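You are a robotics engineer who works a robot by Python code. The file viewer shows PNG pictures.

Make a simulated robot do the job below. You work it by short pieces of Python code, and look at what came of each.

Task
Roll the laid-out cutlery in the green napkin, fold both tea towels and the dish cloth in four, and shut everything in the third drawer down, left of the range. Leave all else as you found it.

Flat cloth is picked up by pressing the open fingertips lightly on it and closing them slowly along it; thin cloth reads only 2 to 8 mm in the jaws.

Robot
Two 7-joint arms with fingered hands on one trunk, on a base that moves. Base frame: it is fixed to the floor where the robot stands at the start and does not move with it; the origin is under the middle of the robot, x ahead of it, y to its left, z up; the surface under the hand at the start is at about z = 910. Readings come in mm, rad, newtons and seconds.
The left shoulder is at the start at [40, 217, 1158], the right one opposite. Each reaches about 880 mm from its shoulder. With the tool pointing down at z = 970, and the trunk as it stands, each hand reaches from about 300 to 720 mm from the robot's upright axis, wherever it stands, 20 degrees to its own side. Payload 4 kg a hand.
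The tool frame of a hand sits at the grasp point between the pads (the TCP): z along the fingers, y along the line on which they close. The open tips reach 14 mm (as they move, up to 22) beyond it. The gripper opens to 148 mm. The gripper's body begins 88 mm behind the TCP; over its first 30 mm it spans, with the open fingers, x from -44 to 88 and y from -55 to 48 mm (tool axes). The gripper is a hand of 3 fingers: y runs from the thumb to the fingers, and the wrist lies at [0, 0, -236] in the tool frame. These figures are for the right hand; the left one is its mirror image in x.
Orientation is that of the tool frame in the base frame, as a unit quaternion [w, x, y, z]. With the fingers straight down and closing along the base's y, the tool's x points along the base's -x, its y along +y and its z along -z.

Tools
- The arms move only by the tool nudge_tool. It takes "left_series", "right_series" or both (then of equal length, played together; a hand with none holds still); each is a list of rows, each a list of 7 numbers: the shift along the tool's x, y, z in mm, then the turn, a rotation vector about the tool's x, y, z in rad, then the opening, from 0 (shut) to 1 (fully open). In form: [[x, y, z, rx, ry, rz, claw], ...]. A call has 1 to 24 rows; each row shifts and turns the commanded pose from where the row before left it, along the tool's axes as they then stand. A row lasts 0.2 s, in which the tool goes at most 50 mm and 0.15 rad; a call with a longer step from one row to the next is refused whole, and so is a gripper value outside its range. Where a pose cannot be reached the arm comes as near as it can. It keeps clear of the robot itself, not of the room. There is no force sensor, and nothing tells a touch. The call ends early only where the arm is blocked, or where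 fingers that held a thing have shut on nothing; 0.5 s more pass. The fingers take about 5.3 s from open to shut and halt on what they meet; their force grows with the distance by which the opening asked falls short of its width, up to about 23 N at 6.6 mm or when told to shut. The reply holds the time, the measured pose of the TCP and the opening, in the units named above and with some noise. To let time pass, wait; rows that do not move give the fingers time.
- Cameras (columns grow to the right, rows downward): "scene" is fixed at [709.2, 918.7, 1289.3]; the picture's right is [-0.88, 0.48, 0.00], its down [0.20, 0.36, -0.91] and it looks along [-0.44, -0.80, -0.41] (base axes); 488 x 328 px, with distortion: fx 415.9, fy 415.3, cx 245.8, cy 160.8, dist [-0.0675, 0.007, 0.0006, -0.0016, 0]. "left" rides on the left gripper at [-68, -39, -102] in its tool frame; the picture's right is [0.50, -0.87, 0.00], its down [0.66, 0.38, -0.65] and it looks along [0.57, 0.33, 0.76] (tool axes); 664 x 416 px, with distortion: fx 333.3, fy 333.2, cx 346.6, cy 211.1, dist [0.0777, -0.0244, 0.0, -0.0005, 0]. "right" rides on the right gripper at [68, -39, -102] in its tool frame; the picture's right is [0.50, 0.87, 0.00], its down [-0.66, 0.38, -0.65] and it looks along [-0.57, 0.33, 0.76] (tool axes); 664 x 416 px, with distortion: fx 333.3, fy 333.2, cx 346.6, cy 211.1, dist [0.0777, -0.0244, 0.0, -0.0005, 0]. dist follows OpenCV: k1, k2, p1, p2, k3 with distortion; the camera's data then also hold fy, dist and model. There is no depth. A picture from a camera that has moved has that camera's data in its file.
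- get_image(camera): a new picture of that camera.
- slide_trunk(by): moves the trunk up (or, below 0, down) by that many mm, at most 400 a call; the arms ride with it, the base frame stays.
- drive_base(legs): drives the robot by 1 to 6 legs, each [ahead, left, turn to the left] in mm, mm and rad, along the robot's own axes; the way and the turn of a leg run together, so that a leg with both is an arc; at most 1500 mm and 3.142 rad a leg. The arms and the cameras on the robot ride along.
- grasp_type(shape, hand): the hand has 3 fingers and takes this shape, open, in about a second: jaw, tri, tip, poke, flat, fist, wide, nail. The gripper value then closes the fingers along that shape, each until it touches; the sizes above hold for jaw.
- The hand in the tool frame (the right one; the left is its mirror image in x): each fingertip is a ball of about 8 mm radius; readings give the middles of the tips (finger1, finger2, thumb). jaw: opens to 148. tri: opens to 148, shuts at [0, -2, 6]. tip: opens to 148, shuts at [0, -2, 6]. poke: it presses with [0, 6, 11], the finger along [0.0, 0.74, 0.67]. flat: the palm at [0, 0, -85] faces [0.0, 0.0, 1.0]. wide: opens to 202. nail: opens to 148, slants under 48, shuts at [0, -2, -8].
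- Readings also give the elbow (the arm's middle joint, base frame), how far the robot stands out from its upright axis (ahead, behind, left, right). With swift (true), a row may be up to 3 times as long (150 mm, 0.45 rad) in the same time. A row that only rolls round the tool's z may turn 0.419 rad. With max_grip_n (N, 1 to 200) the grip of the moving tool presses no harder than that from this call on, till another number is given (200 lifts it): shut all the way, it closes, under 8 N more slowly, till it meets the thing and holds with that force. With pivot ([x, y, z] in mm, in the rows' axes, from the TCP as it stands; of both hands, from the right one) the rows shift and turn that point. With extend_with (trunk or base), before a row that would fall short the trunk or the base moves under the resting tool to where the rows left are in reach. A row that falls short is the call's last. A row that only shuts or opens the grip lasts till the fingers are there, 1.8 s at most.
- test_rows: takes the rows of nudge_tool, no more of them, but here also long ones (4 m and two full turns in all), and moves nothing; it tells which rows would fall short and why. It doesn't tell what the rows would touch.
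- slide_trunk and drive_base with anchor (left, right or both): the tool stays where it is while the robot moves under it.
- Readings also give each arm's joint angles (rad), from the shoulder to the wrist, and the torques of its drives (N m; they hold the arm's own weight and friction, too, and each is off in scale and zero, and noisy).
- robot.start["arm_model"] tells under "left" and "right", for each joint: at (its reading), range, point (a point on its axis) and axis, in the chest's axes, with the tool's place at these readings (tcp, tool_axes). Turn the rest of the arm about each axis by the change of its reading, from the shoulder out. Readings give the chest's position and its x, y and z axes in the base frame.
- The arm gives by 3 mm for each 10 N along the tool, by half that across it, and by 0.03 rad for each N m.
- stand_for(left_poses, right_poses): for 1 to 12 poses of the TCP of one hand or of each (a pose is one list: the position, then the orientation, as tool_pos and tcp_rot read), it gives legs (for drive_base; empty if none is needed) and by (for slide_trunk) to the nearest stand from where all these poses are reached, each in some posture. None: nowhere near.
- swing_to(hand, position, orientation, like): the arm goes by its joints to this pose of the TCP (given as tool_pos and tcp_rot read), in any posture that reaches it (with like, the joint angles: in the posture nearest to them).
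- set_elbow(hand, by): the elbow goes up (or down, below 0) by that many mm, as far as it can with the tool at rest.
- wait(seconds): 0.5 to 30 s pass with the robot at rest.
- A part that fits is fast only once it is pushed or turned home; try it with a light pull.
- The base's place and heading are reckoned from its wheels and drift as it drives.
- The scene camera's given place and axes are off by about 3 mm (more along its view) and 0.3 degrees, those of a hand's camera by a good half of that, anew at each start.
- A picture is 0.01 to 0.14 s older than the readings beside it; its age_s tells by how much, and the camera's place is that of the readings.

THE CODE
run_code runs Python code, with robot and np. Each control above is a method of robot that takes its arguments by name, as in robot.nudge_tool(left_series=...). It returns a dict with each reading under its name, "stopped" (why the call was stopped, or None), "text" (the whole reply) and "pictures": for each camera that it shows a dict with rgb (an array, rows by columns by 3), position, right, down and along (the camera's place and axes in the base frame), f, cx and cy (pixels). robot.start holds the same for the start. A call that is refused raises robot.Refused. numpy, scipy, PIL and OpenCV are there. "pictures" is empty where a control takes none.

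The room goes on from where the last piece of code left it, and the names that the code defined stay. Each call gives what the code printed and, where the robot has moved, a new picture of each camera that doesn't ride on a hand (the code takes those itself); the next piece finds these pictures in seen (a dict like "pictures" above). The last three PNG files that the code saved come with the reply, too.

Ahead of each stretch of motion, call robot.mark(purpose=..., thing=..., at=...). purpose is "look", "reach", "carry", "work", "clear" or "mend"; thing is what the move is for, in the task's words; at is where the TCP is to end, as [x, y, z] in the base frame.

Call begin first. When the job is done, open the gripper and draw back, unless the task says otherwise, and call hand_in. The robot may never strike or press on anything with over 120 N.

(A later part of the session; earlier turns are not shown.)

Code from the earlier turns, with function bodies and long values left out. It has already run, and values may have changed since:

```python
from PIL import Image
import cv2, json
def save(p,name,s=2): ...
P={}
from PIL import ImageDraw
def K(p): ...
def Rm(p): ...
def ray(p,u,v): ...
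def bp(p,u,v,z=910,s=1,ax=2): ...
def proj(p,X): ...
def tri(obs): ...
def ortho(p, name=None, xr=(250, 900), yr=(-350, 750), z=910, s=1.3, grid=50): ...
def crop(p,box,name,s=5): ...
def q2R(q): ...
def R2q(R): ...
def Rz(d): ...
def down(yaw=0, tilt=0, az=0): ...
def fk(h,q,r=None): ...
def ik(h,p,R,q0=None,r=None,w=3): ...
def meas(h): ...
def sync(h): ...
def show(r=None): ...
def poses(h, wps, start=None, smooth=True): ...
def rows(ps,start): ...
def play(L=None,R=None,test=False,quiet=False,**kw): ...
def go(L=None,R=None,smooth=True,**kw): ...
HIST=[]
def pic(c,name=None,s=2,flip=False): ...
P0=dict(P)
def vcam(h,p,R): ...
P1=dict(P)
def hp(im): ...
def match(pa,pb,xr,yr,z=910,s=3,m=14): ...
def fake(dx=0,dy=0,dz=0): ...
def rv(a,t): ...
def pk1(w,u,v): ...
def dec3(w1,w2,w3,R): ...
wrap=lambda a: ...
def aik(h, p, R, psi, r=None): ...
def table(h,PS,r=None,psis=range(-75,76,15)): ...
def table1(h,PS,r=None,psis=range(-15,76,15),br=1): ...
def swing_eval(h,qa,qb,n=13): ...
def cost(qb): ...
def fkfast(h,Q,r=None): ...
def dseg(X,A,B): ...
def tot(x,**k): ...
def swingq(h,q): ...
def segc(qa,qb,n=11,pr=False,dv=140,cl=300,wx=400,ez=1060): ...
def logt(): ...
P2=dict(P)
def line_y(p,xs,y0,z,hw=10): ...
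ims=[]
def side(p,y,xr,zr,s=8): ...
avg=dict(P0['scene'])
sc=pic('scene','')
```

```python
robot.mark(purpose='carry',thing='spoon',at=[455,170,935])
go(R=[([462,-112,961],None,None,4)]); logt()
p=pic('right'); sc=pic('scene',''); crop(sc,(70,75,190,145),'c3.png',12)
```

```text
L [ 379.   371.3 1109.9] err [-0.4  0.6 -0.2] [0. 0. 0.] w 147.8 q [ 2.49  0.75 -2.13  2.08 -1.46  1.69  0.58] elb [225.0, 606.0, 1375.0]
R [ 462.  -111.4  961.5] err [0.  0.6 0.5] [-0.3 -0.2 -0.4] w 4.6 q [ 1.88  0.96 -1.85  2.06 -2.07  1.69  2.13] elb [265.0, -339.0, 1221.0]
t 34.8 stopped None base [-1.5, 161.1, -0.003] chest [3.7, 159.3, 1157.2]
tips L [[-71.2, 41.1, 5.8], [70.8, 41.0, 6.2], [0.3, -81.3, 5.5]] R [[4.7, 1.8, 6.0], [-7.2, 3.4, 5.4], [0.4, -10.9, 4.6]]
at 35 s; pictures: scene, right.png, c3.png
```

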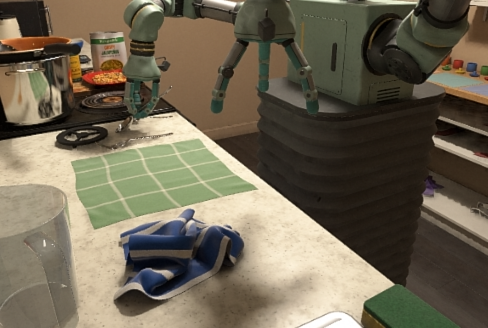

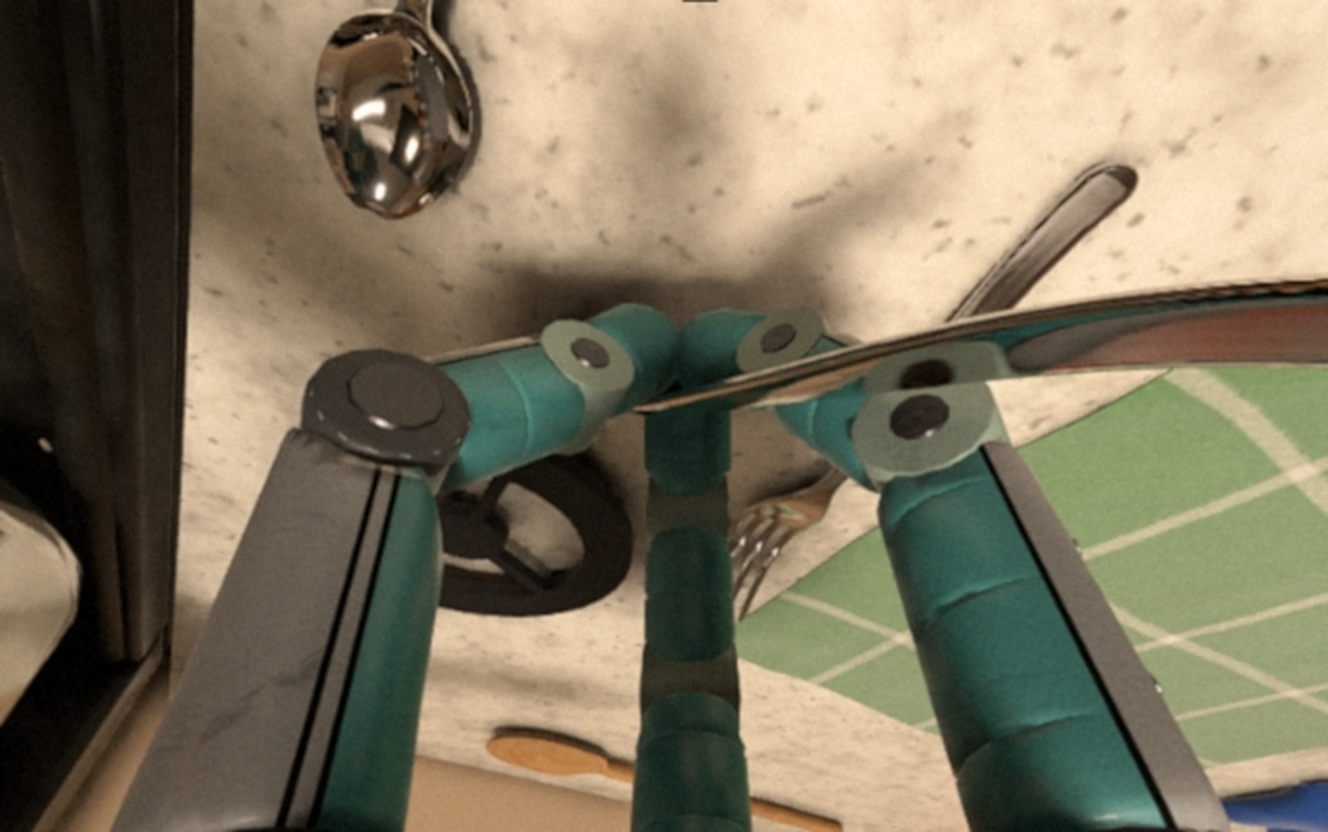

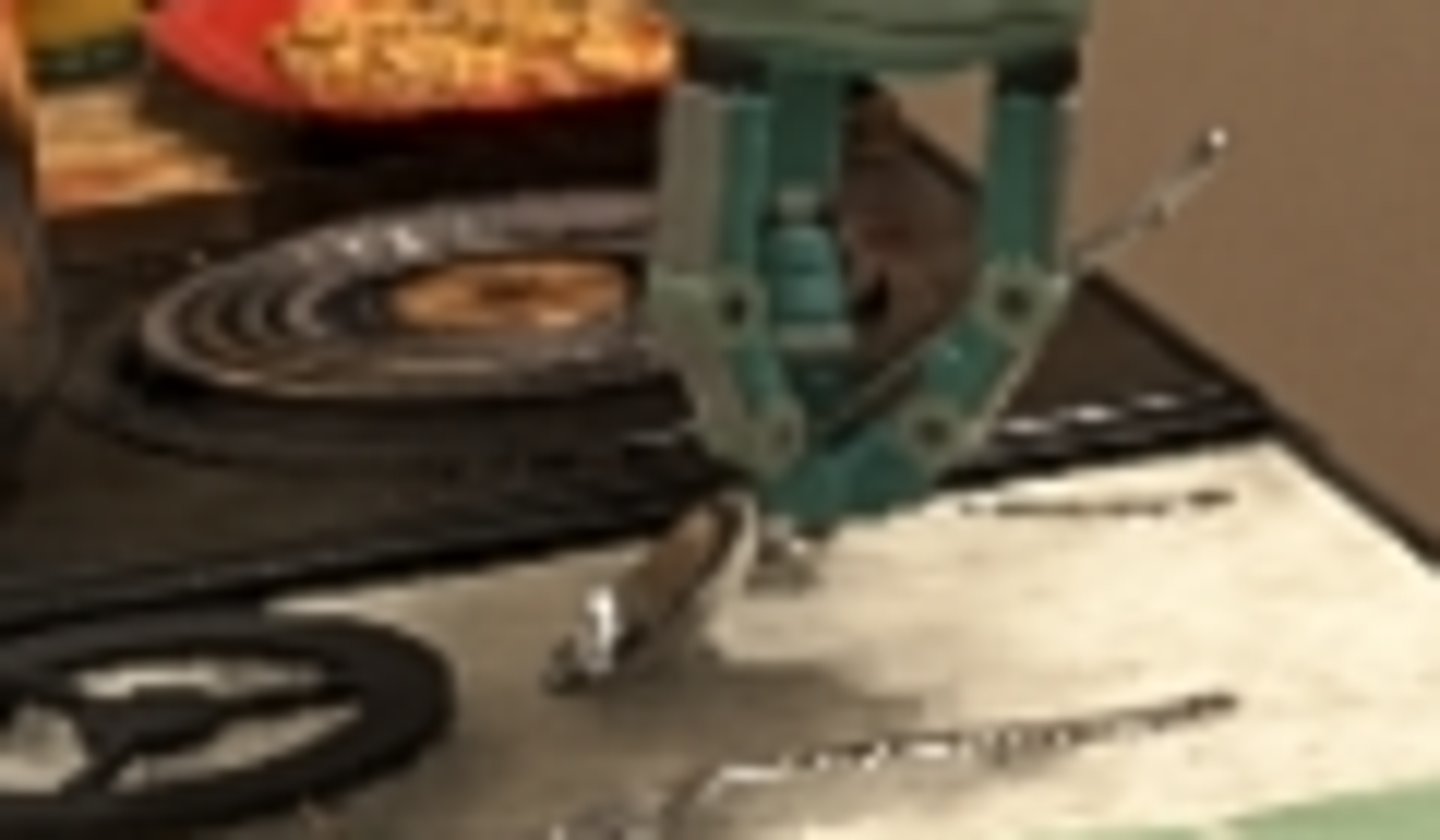

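```python
robot.mark(purpose='mend',thing='spoon',at=[497,-113,930])
go(R=[([452,-113,929.5],down(1.5,4,0),0,4),(None,None,.15,1),([462,-113,945],down(1.5),.26,3),([495,-113,952],None,.42,4)]); logt()
p=pic('right'); ortho(P['right'],'o2.png',xr=(400,600),yr=(-220,0),s=4,grid=10,z=927)
```

```text
L [ 379.2  371.4 1109.8] err [-0.2  0.7 -0.3] [0. 0. 0.] w 147.8 q [ 2.49  0.75 -2.13  2.08 -1.46  1.69  0.58] elb [224.0, 606.0, 1375.0]
R [ 495.5 -112.6  952.6] err [0.5 0.4 0.6] [-0.2 -0.1 -0. ] w 60.2 q [ 1.84  0.84 -1.86  1.78 -1.96  1.74  1.92] elb [296.0, -311.0, 1220.0]
t 38.2 stopped None base [-1.5, 161.1, -0.003] chest [4.3, 159.4, 1157.2]
tips L [[-71.2, 41.1, 5.8], [70.8, 41.0, 6.2], [0.3, -81.3, 5.5]] R [[33.1, 19.2, 5.3], [-33.6, 18.5, 6.0], [-0.5, -39.0, 6.1]]
at 38 s; pictures: scene, right.png, o2.png
```

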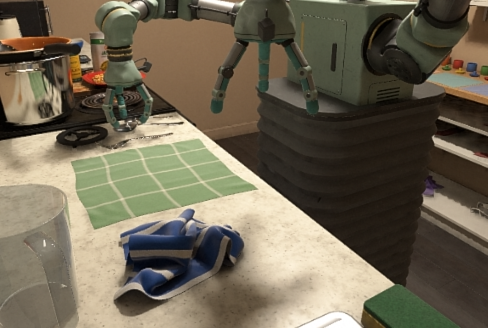

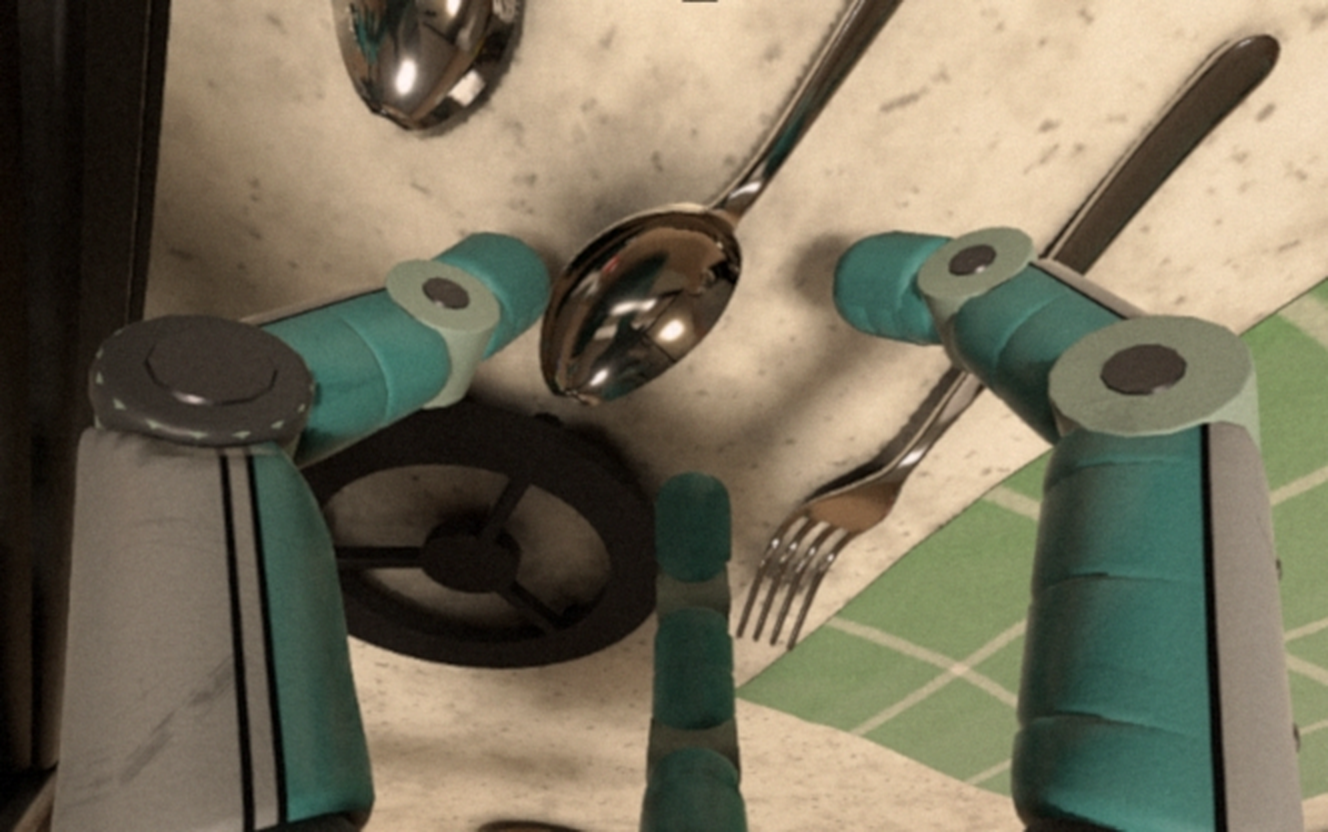

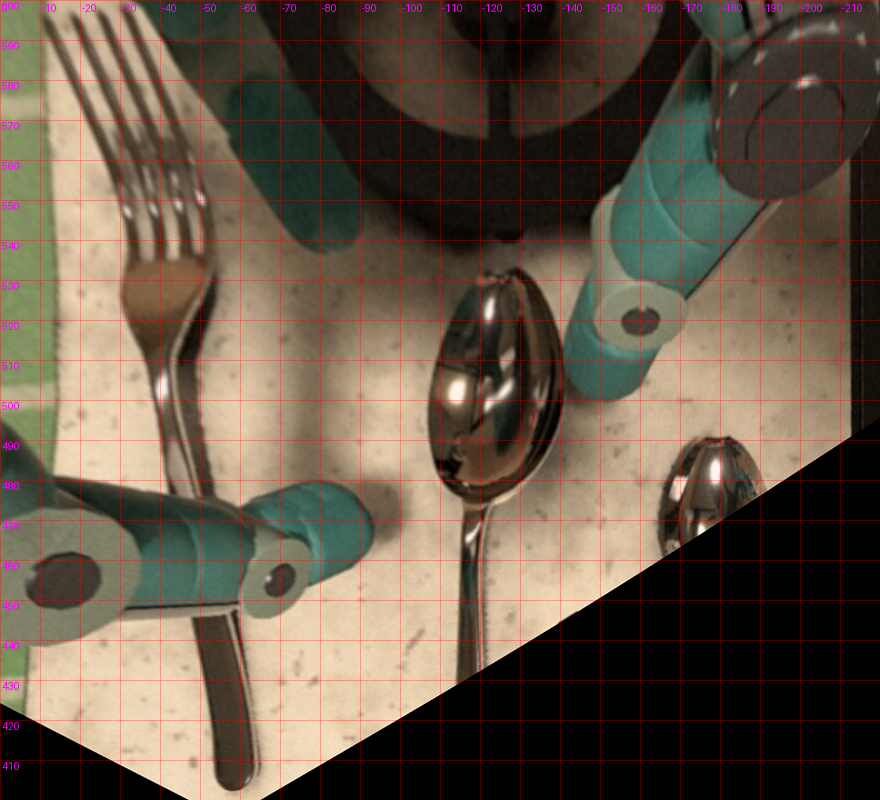

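```python
def avgpic(c,n=6):
    ps=[robot.get_image(camera=c)['pictures'][c] for i in range(n)]; p=dict(ps[-1]); p['rgb']=np.mean([x['rgb'] for x in ps],0); p['position']=np.mean([x['position'] for x in ps],0); P[c]=p; HIST.append((c,p)); return p
sc=avgpic('scene'); crop(sc,(70,90,190,160),'c3.png',12)
p=avgpic('right',3); crop(p,(230,70,430,230),'c2.png',6)
```

```text
at 38 s; pictures: c3.png, c2.png
```

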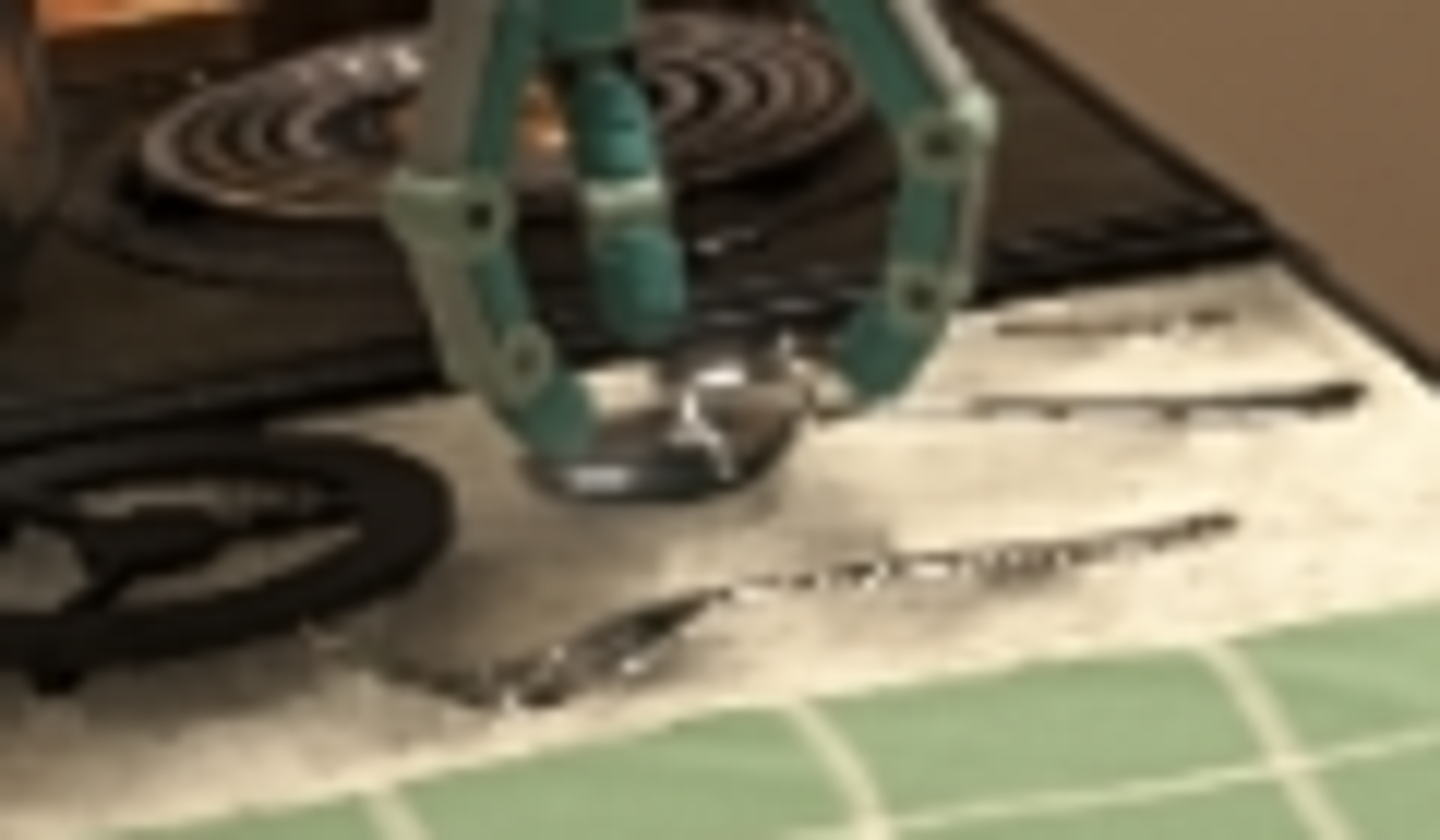

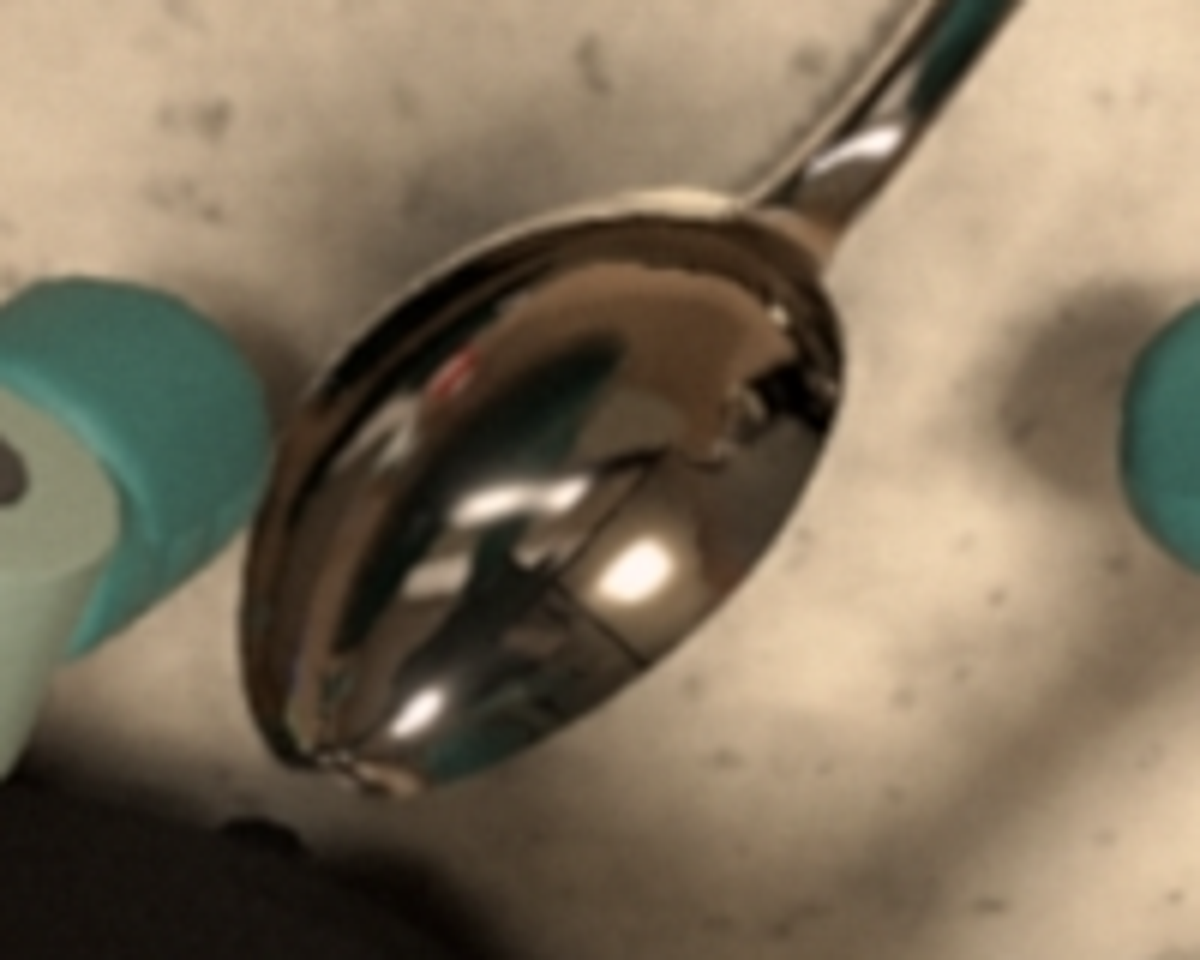

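```python
robot.mark(purpose='reach',thing='spoon',at=[500,-119,931])
go(R=[([500,-119.5,931.2],down(-4,12,-90),.42,3),(None,None,0,1)],max_grip_n=7); logt()
p=pic('right'); sc=pic('scene',''); crop(sc,(70,85,190,155),'c3.png',12)
```

```text
L [ 378.8  372.  1109.9] err [-0.6  1.3 -0.2] [0. 0. 0.] w 147.8 q [ 2.49  0.75 -2.13  2.08 -1.46  1.69  0.58] elb [224.0, 606.0, 1375.0]
R [ 500.1 -117.7  933.4] err [0.1 1.8 2.2] [-0.3 -0.2 -0.2] w 38.2 q [ 1.85  0.73 -1.96  1.78 -2.1   1.83  2.08] elb [322.0, -279.0, 1227.0]
t 40.6 stopped None base [-1.5, 161.1, -0.003] chest [3.7, 160.0, 1157.2]
tips L [[-71.2, 41.1, 5.8], [70.8, 41.0, 6.2], [0.3, -81.3, 5.5]] R [[17.9, 10.8, 3.7], [-20.8, 11.7, 3.2], [0.5, -25.7, 4.8]]
at 41 s; pictures: scene, right.png, c3.png
```

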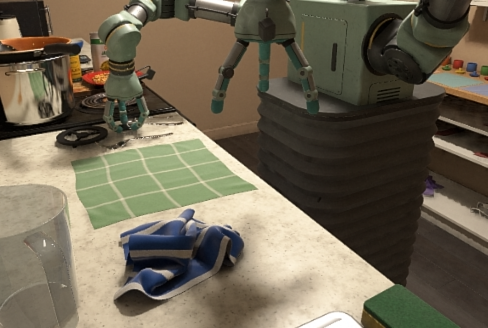

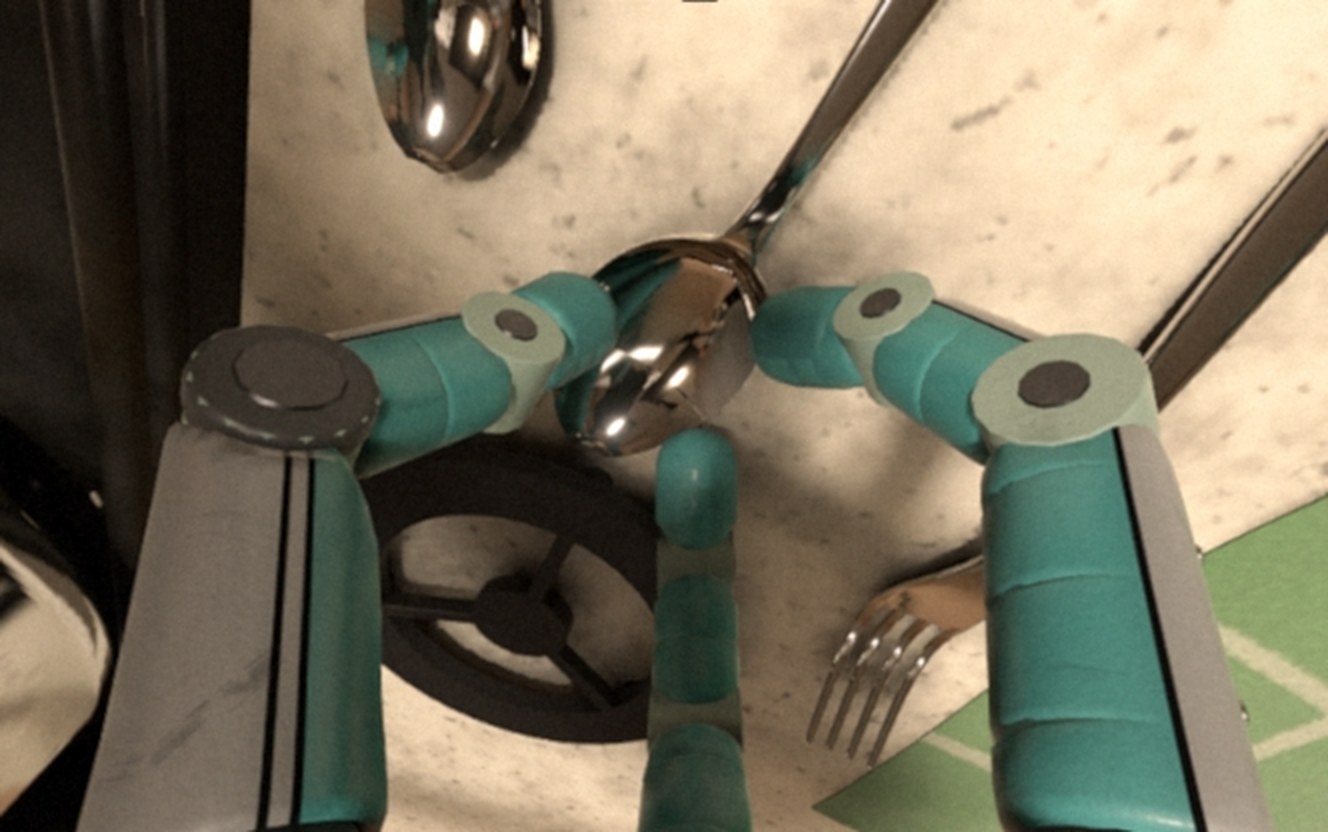

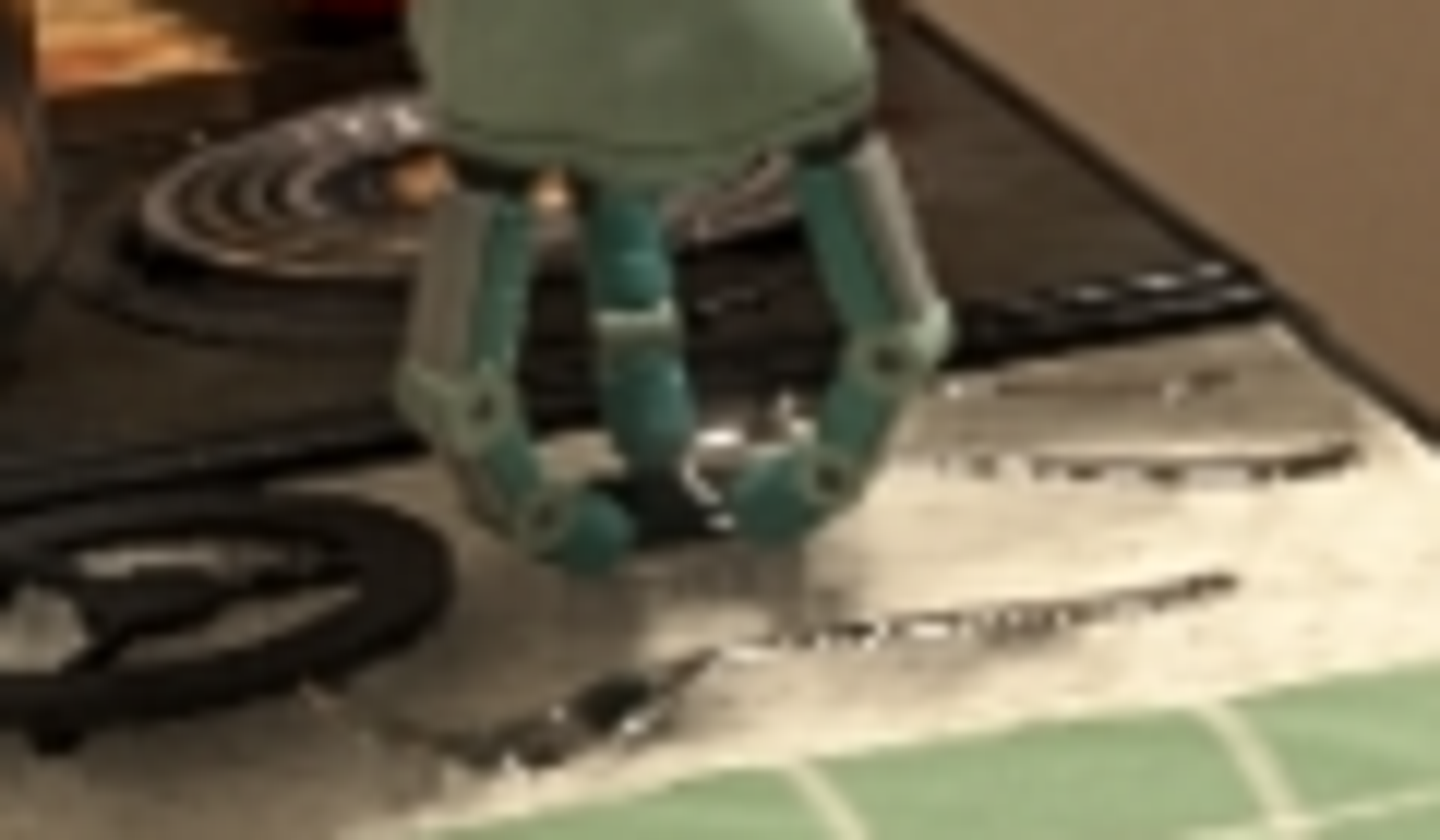

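```python
robot.mark(purpose='mend',thing='spoon',at=[500,-119,927])
go(R=[(None,None,.37,1),([500,-120,926.8],down(-4,8,-90),.37,2)]); logt()
p=pic('right')
```

```text
L [ 378.9  371.7 1109.9] err [-0.5  1.  -0.2] [0. 0. 0.] w 147.8 q [ 2.49  0.75 -2.13  2.08 -1.46  1.69  0.58] elb [224.0, 606.0, 1375.0]
R [ 500.5 -119.6  928.6] err [0.5 0.4 1.8] [-0.1 -0.1 -0.2] w 54.5 q [ 1.82  0.78 -1.92  1.77 -2.07  1.78  2.06] elb [314.0, -292.0, 1217.0]
t 42.4 stopped None base [-1.5, 161.1, -0.003] chest [3.9, 159.7, 1157.2]
tips L [[-71.2, 41.1, 5.8], [70.8, 41.0, 6.2], [0.3, -81.3, 5.5]] R [[30.9, 17.2, 5.7], [-29.3, 17.3, 5.3], [-0.2, -35.6, 6.3]]
at 42 s; pictures: scene, right.png
```

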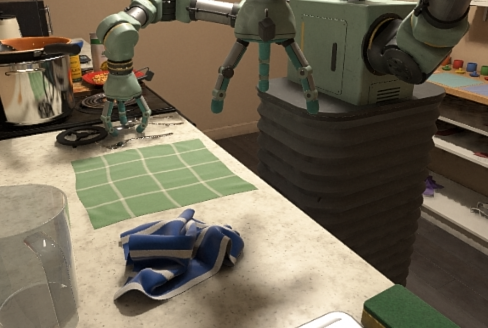

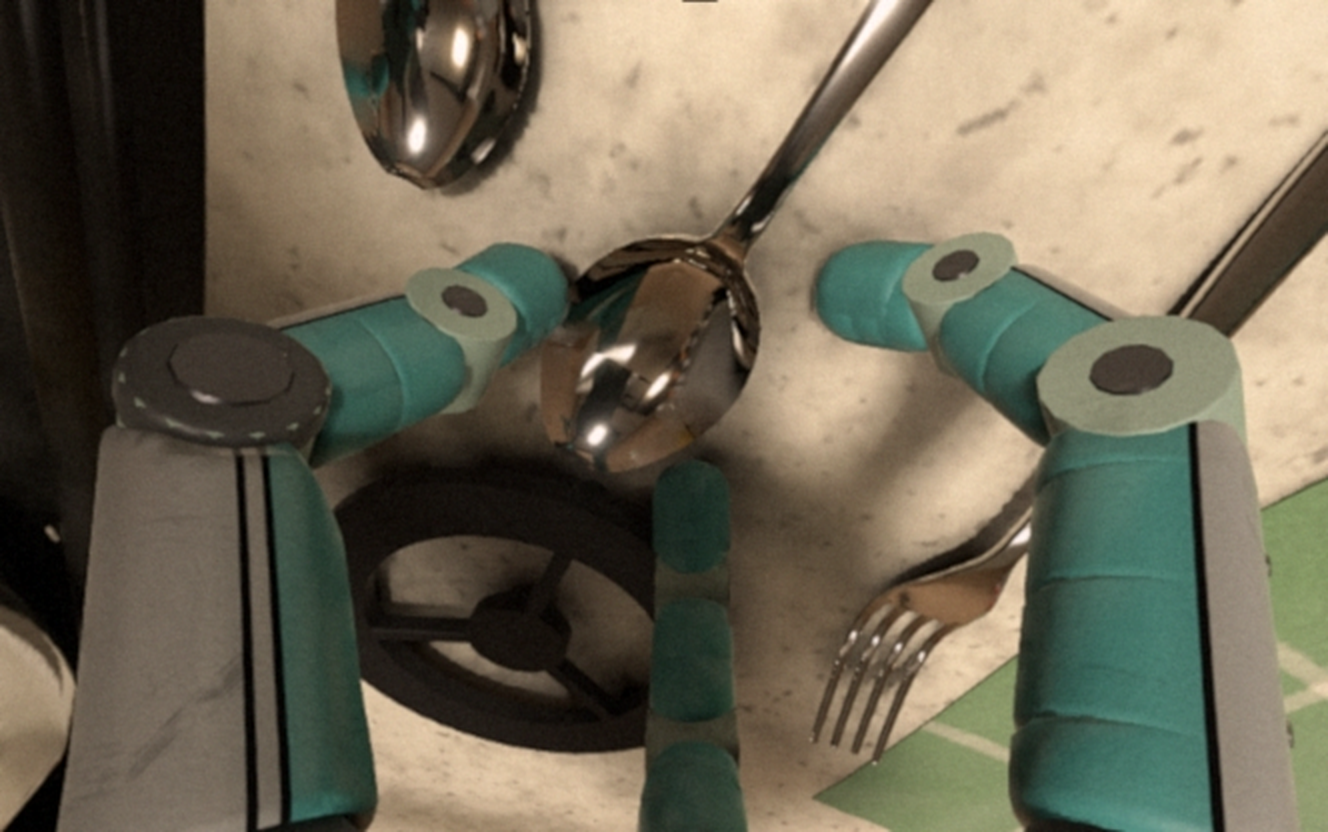

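```python
ZC=912.7
robot.mark(purpose='reach',thing='spoon',at=[500,-120,927])
go(R=[([500,-120,926.6],down(-3),.35,2),(None,None,0,1)],max_grip_n=7); logt()
p=pic('right')
```

```text
L [ 379.   371.5 1109.9] err [-0.4  0.8 -0.2] [0. 0. 0.] w 147.8 q [ 2.49  0.75 -2.13  2.08 -1.46  1.69  0.58] elb [224.0, 606.0, 1375.0]
R [ 500.6 -119.4  927.7] err [0.6 0.6 1.1] [-0.1 -0.1 -0.2] w 22.8 q [ 1.78  0.85 -1.85  1.76 -1.99  1.71  1.99] elb [298.0, -313.0, 1204.0]
t 46.0 stopped None base [-1.5, 161.1, -0.003] chest [3.9, 159.5, 1157.2]
tips L [[-71.2, 41.1, 5.8], [70.8, 41.0, 6.2], [0.3, -81.3, 5.5]] R [[-0.6, 0.4, 1.4], [-15.7, 8.4, 3.9], [0.1, -21.7, 5.5]]
at 46 s; pictures: scene, right.png
```

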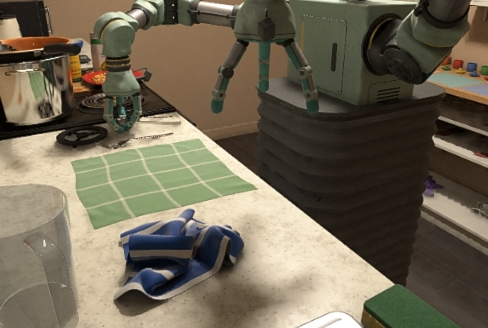

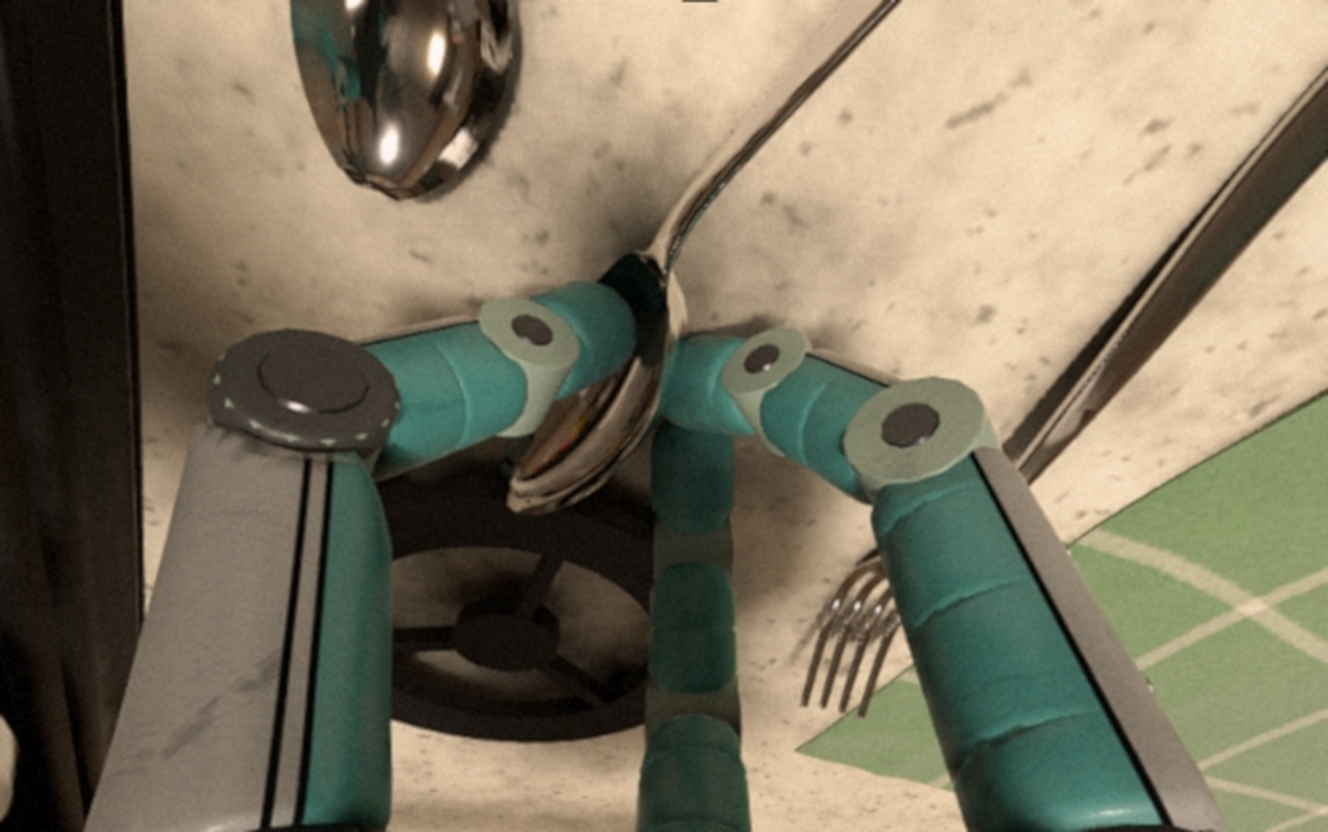

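```python
robot.mark(purpose='carry',thing='spoon',at=[455,222,935])
go(R=[([499,-119,958],None,None,4)],max_grip_n=10); logt()
p=pic('right'); sc=pic('scene',''); crop(sc,(70,80,190,150),'c3.png',12)
```

```text
L [ 379.   371.3 1109.9] err [-0.4  0.6 -0.2] [0. 0. 0.] w 147.8 q [ 2.49  0.75 -2.13  2.08 -1.46  1.69  0.58] elb [224.0, 606.0, 1375.0]
R [ 498.8 -118.   958.5] err [-0.2  1.   0.5] [ 0.   0.  -0.2] w 16.6 q [ 1.84  0.85 -1.84  1.76 -1.96  1.77  1.96] elb [295.0, -312.0, 1220.0]
t 47.4 stopped None base [-1.5, 161.1, -0.003] chest [4.1, 159.3, 1157.2]
tips L [[-71.2, 41.1, 5.8], [70.8, 41.0, 6.2], [0.3, -81.3, 5.5]] R [[-3.4, -0.9, 2.4], [-12.9, 8.1, 3.0], [-0.1, -18.4, 4.5]]
at 47 s; pictures: scene, right.png, c3.png
```

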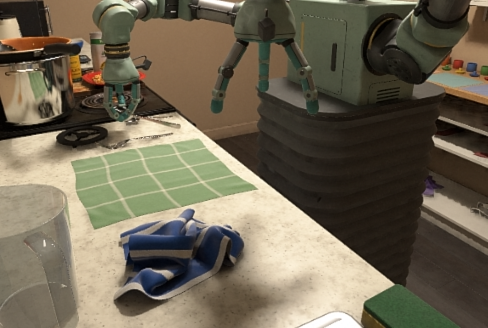

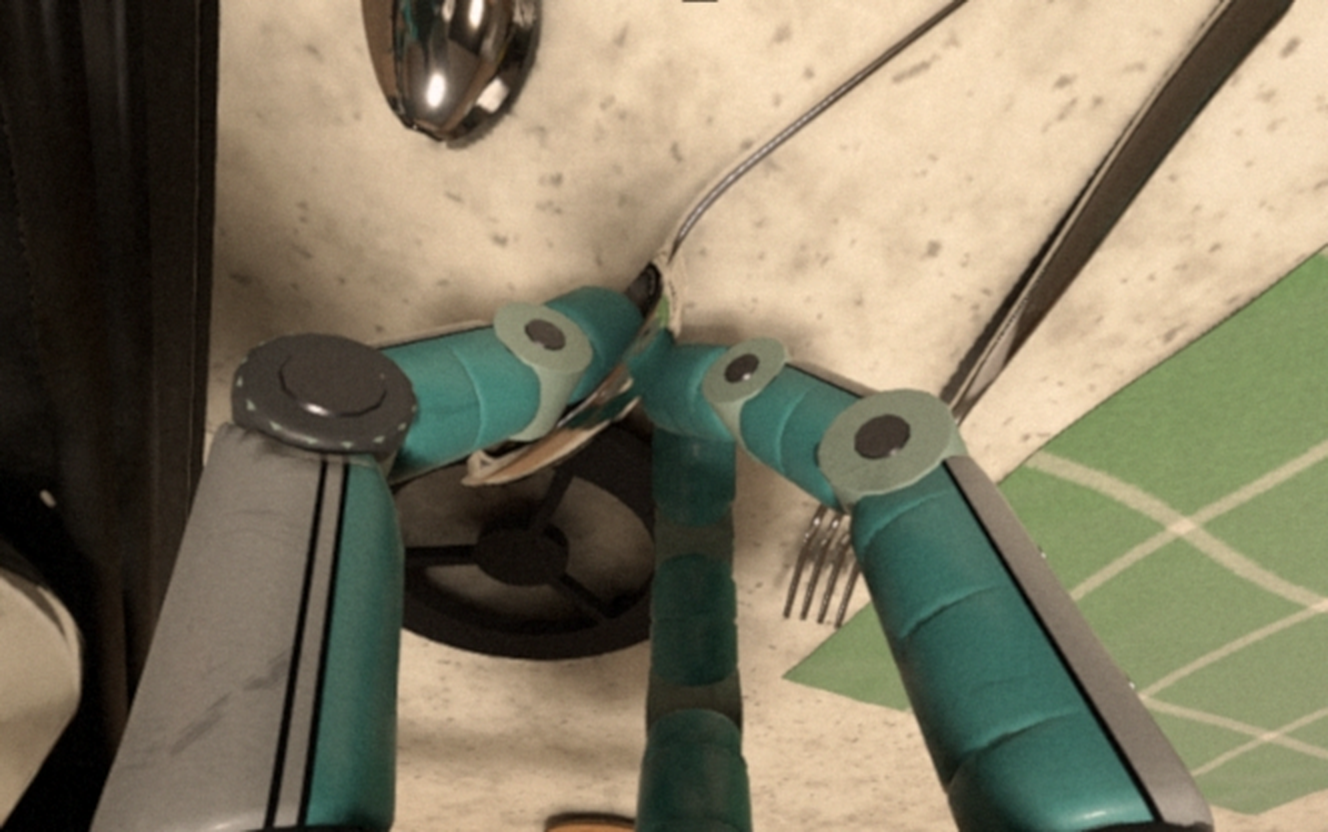

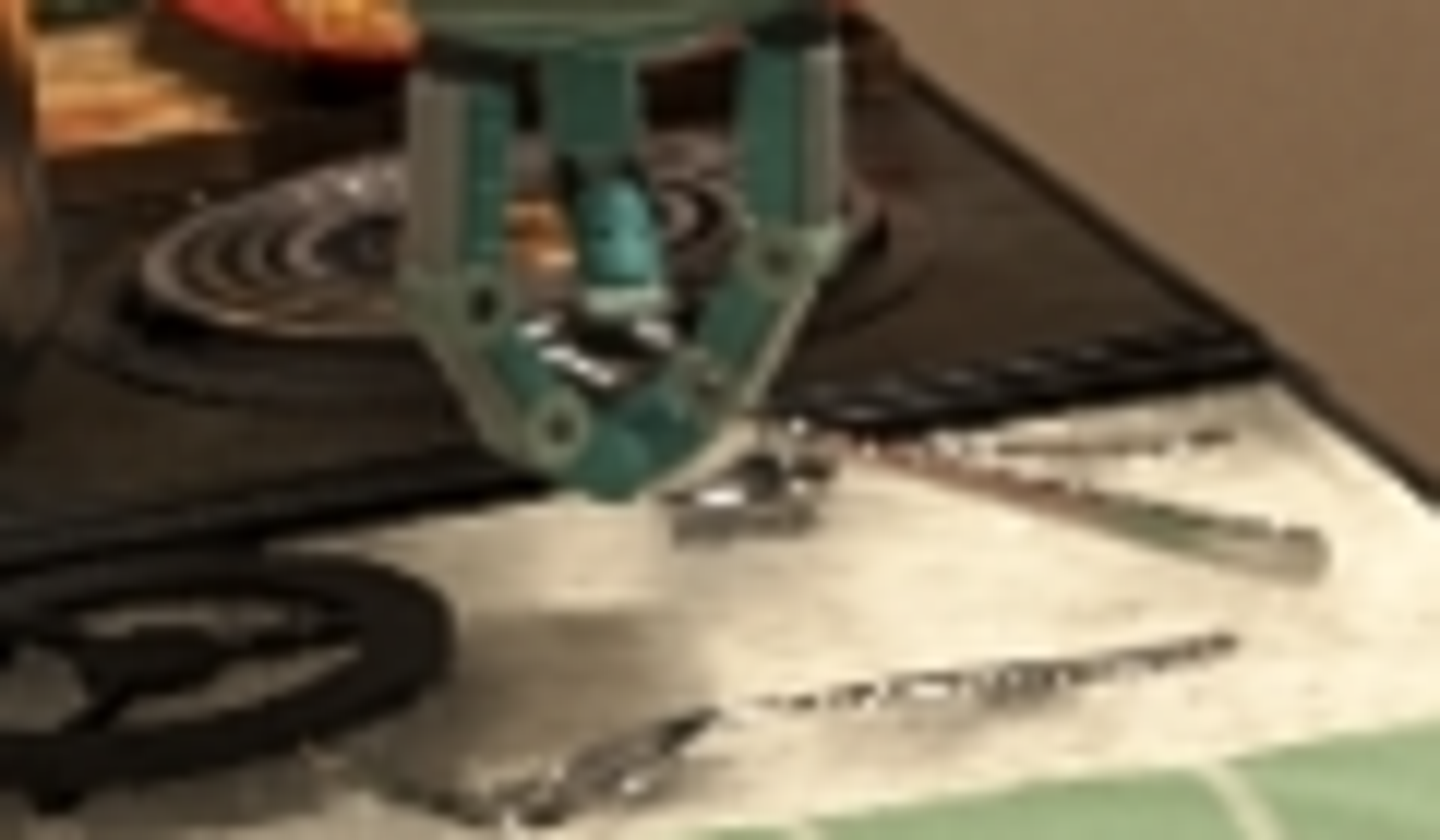

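```python
robot.mark(purpose='carry',thing='spoon',at=[452,222,935])
go(R=[([470,-115,1030],down(0),None,5),([452,-70,1092],down(20),None,5),([450,90,1095],down(88),None,10)]); logt()
p=pic('right'); pic('left'); sc=pic('scene')
```

```text
L [ 379.   372.4 1109.7] err [-0.4  1.7 -0.4] [0. 0. 0.] w 147.8 q [ 2.49  0.75 -2.13  2.08 -1.46  1.69  0.58] elb [225.0, 606.0, 1376.0]
R [ 450.5   90.6 1094.5] err [ 0.5  0.6 -0.5] [-0.  -0.3 -0.1] w 16.6 q [ 2.08  0.4  -1.72  1.75 -1.71  1.88  0.74] elb [345.0, -172.0, 1325.0]
t 52.6 stopped None base [-1.5, 161.1, -0.003] chest [4.2, 160.4, 1157.9]
tips L [[-71.2, 41.1, 5.8], [70.8, 41.0, 6.2], [0.3, -81.3, 5.5]] R [[-3.4, -0.9, 2.4], [-12.9, 8.1, 3.0], [-0.1, -18.4, 4.5]]
at 53 s; pictures: scene, right.png, left.png, scene.png
```

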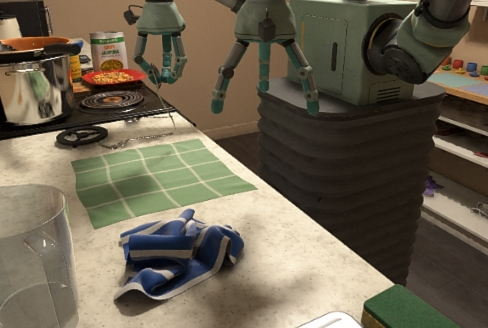

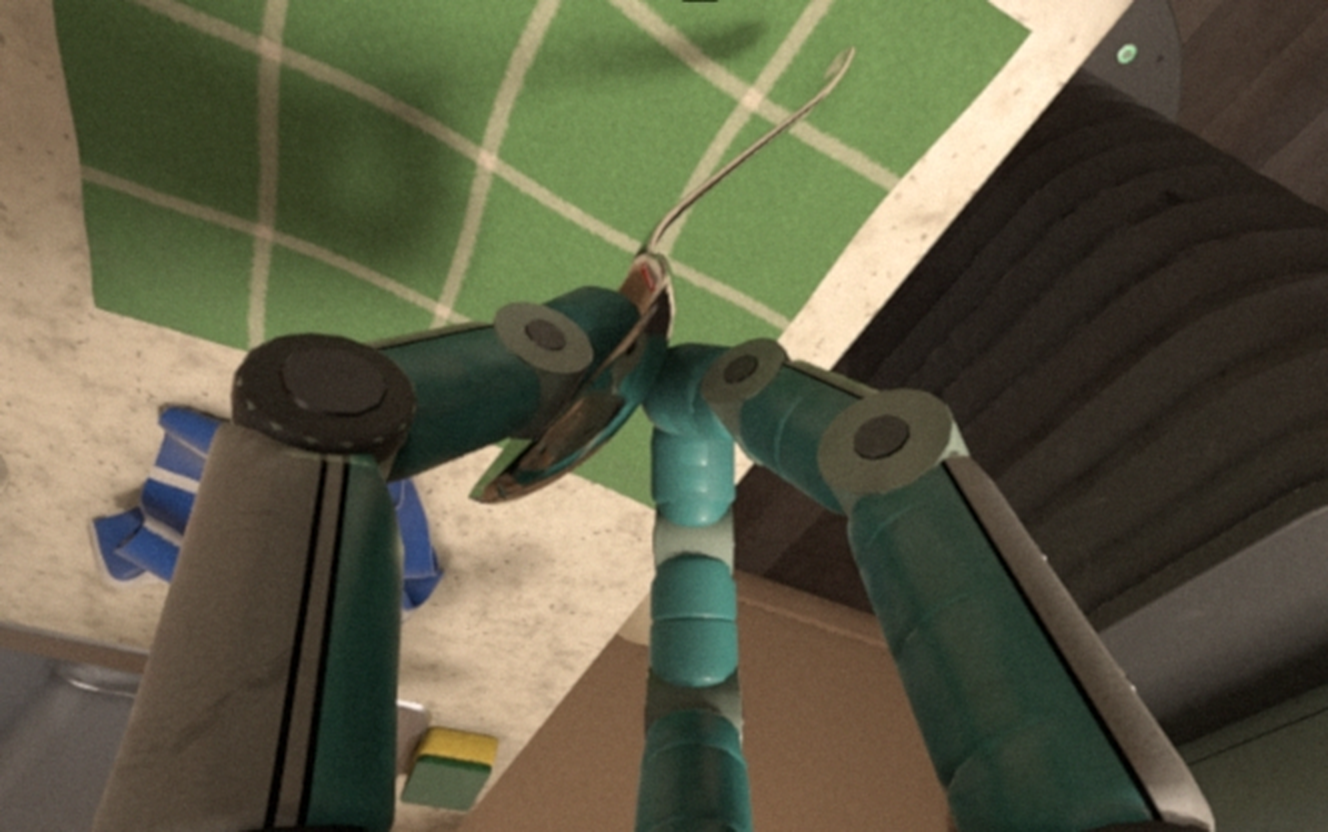

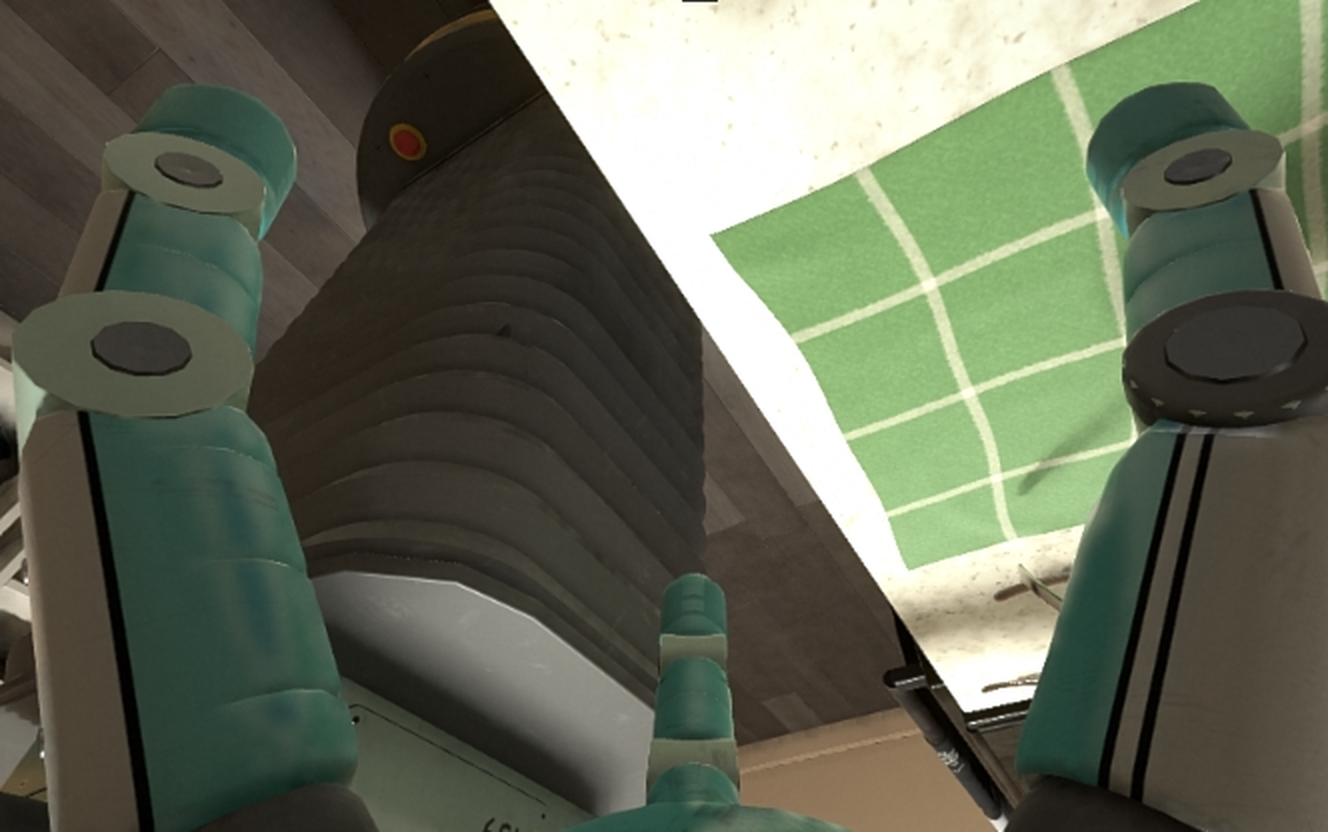

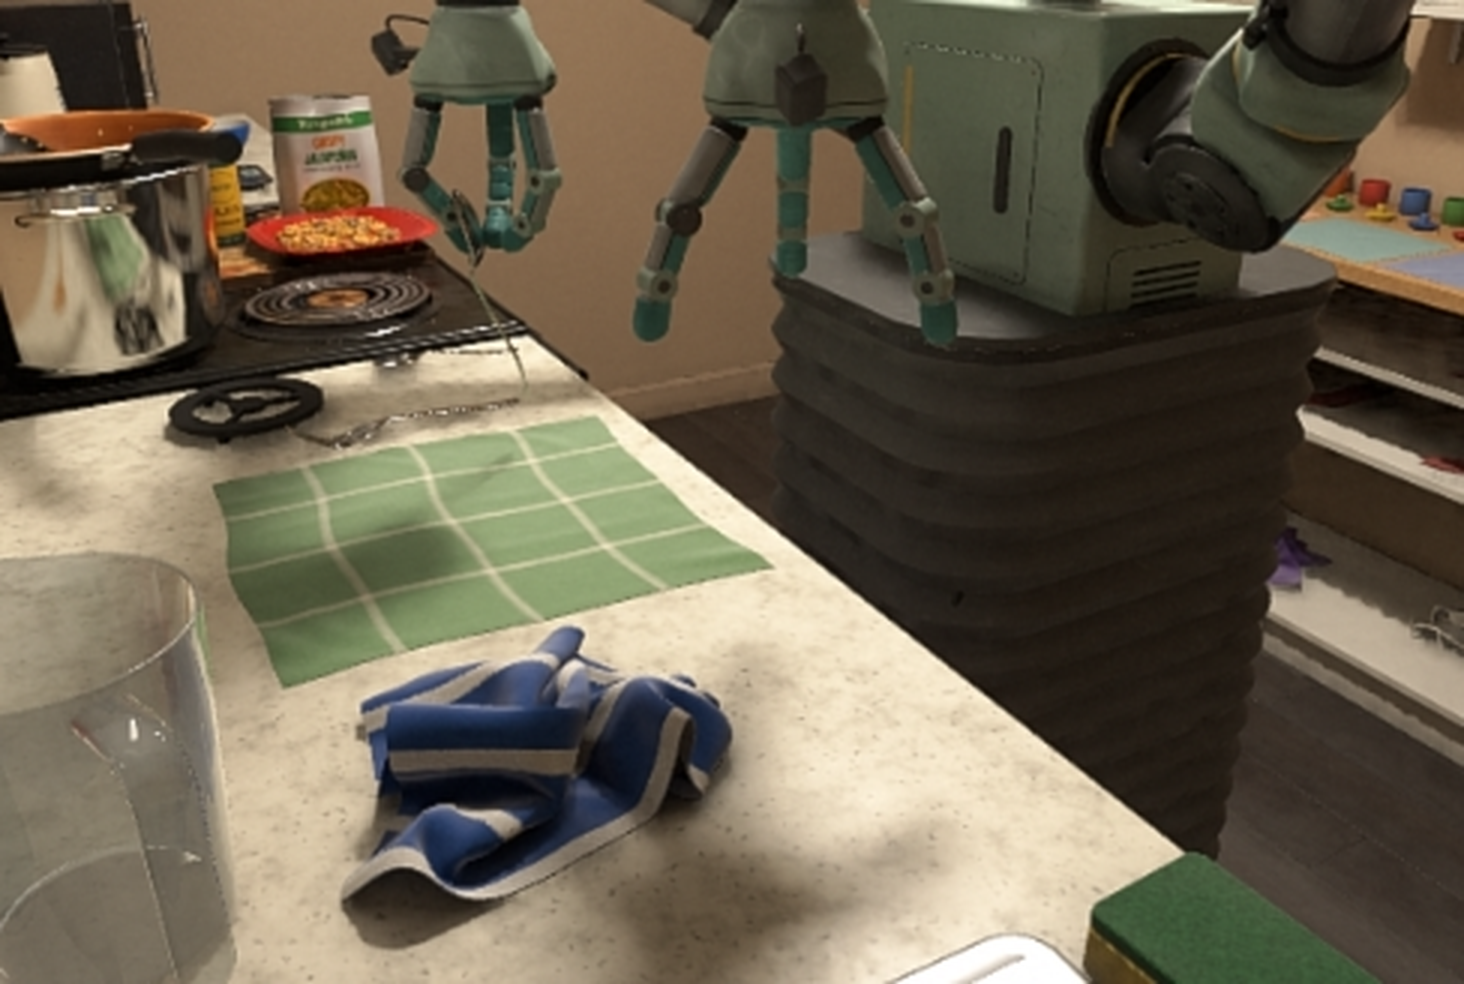

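```python
E,res=tri([(P['right'],852,47,2),(P['left'],1021,566,2)]); print(E,res,tri([(P['right'],852,47,2),(P['scene'],526,388,3)]))
p,R=meas('right'); G=p+R@np.array([0,-10,3]); print(G,np.linalg.norm(G-E),R.T@(E-p))
```

```text
[421.08  44.06 953.49] [2.4, 2.4] (array([416.48,  44.11, 957.01]), [3.1, 3.1])
[ 460.51   90.23 1091.56] 150.82881801375922 [ 47.6   28.49 140.85]
at 53 s; pictures: none, as the robot has not moved
```

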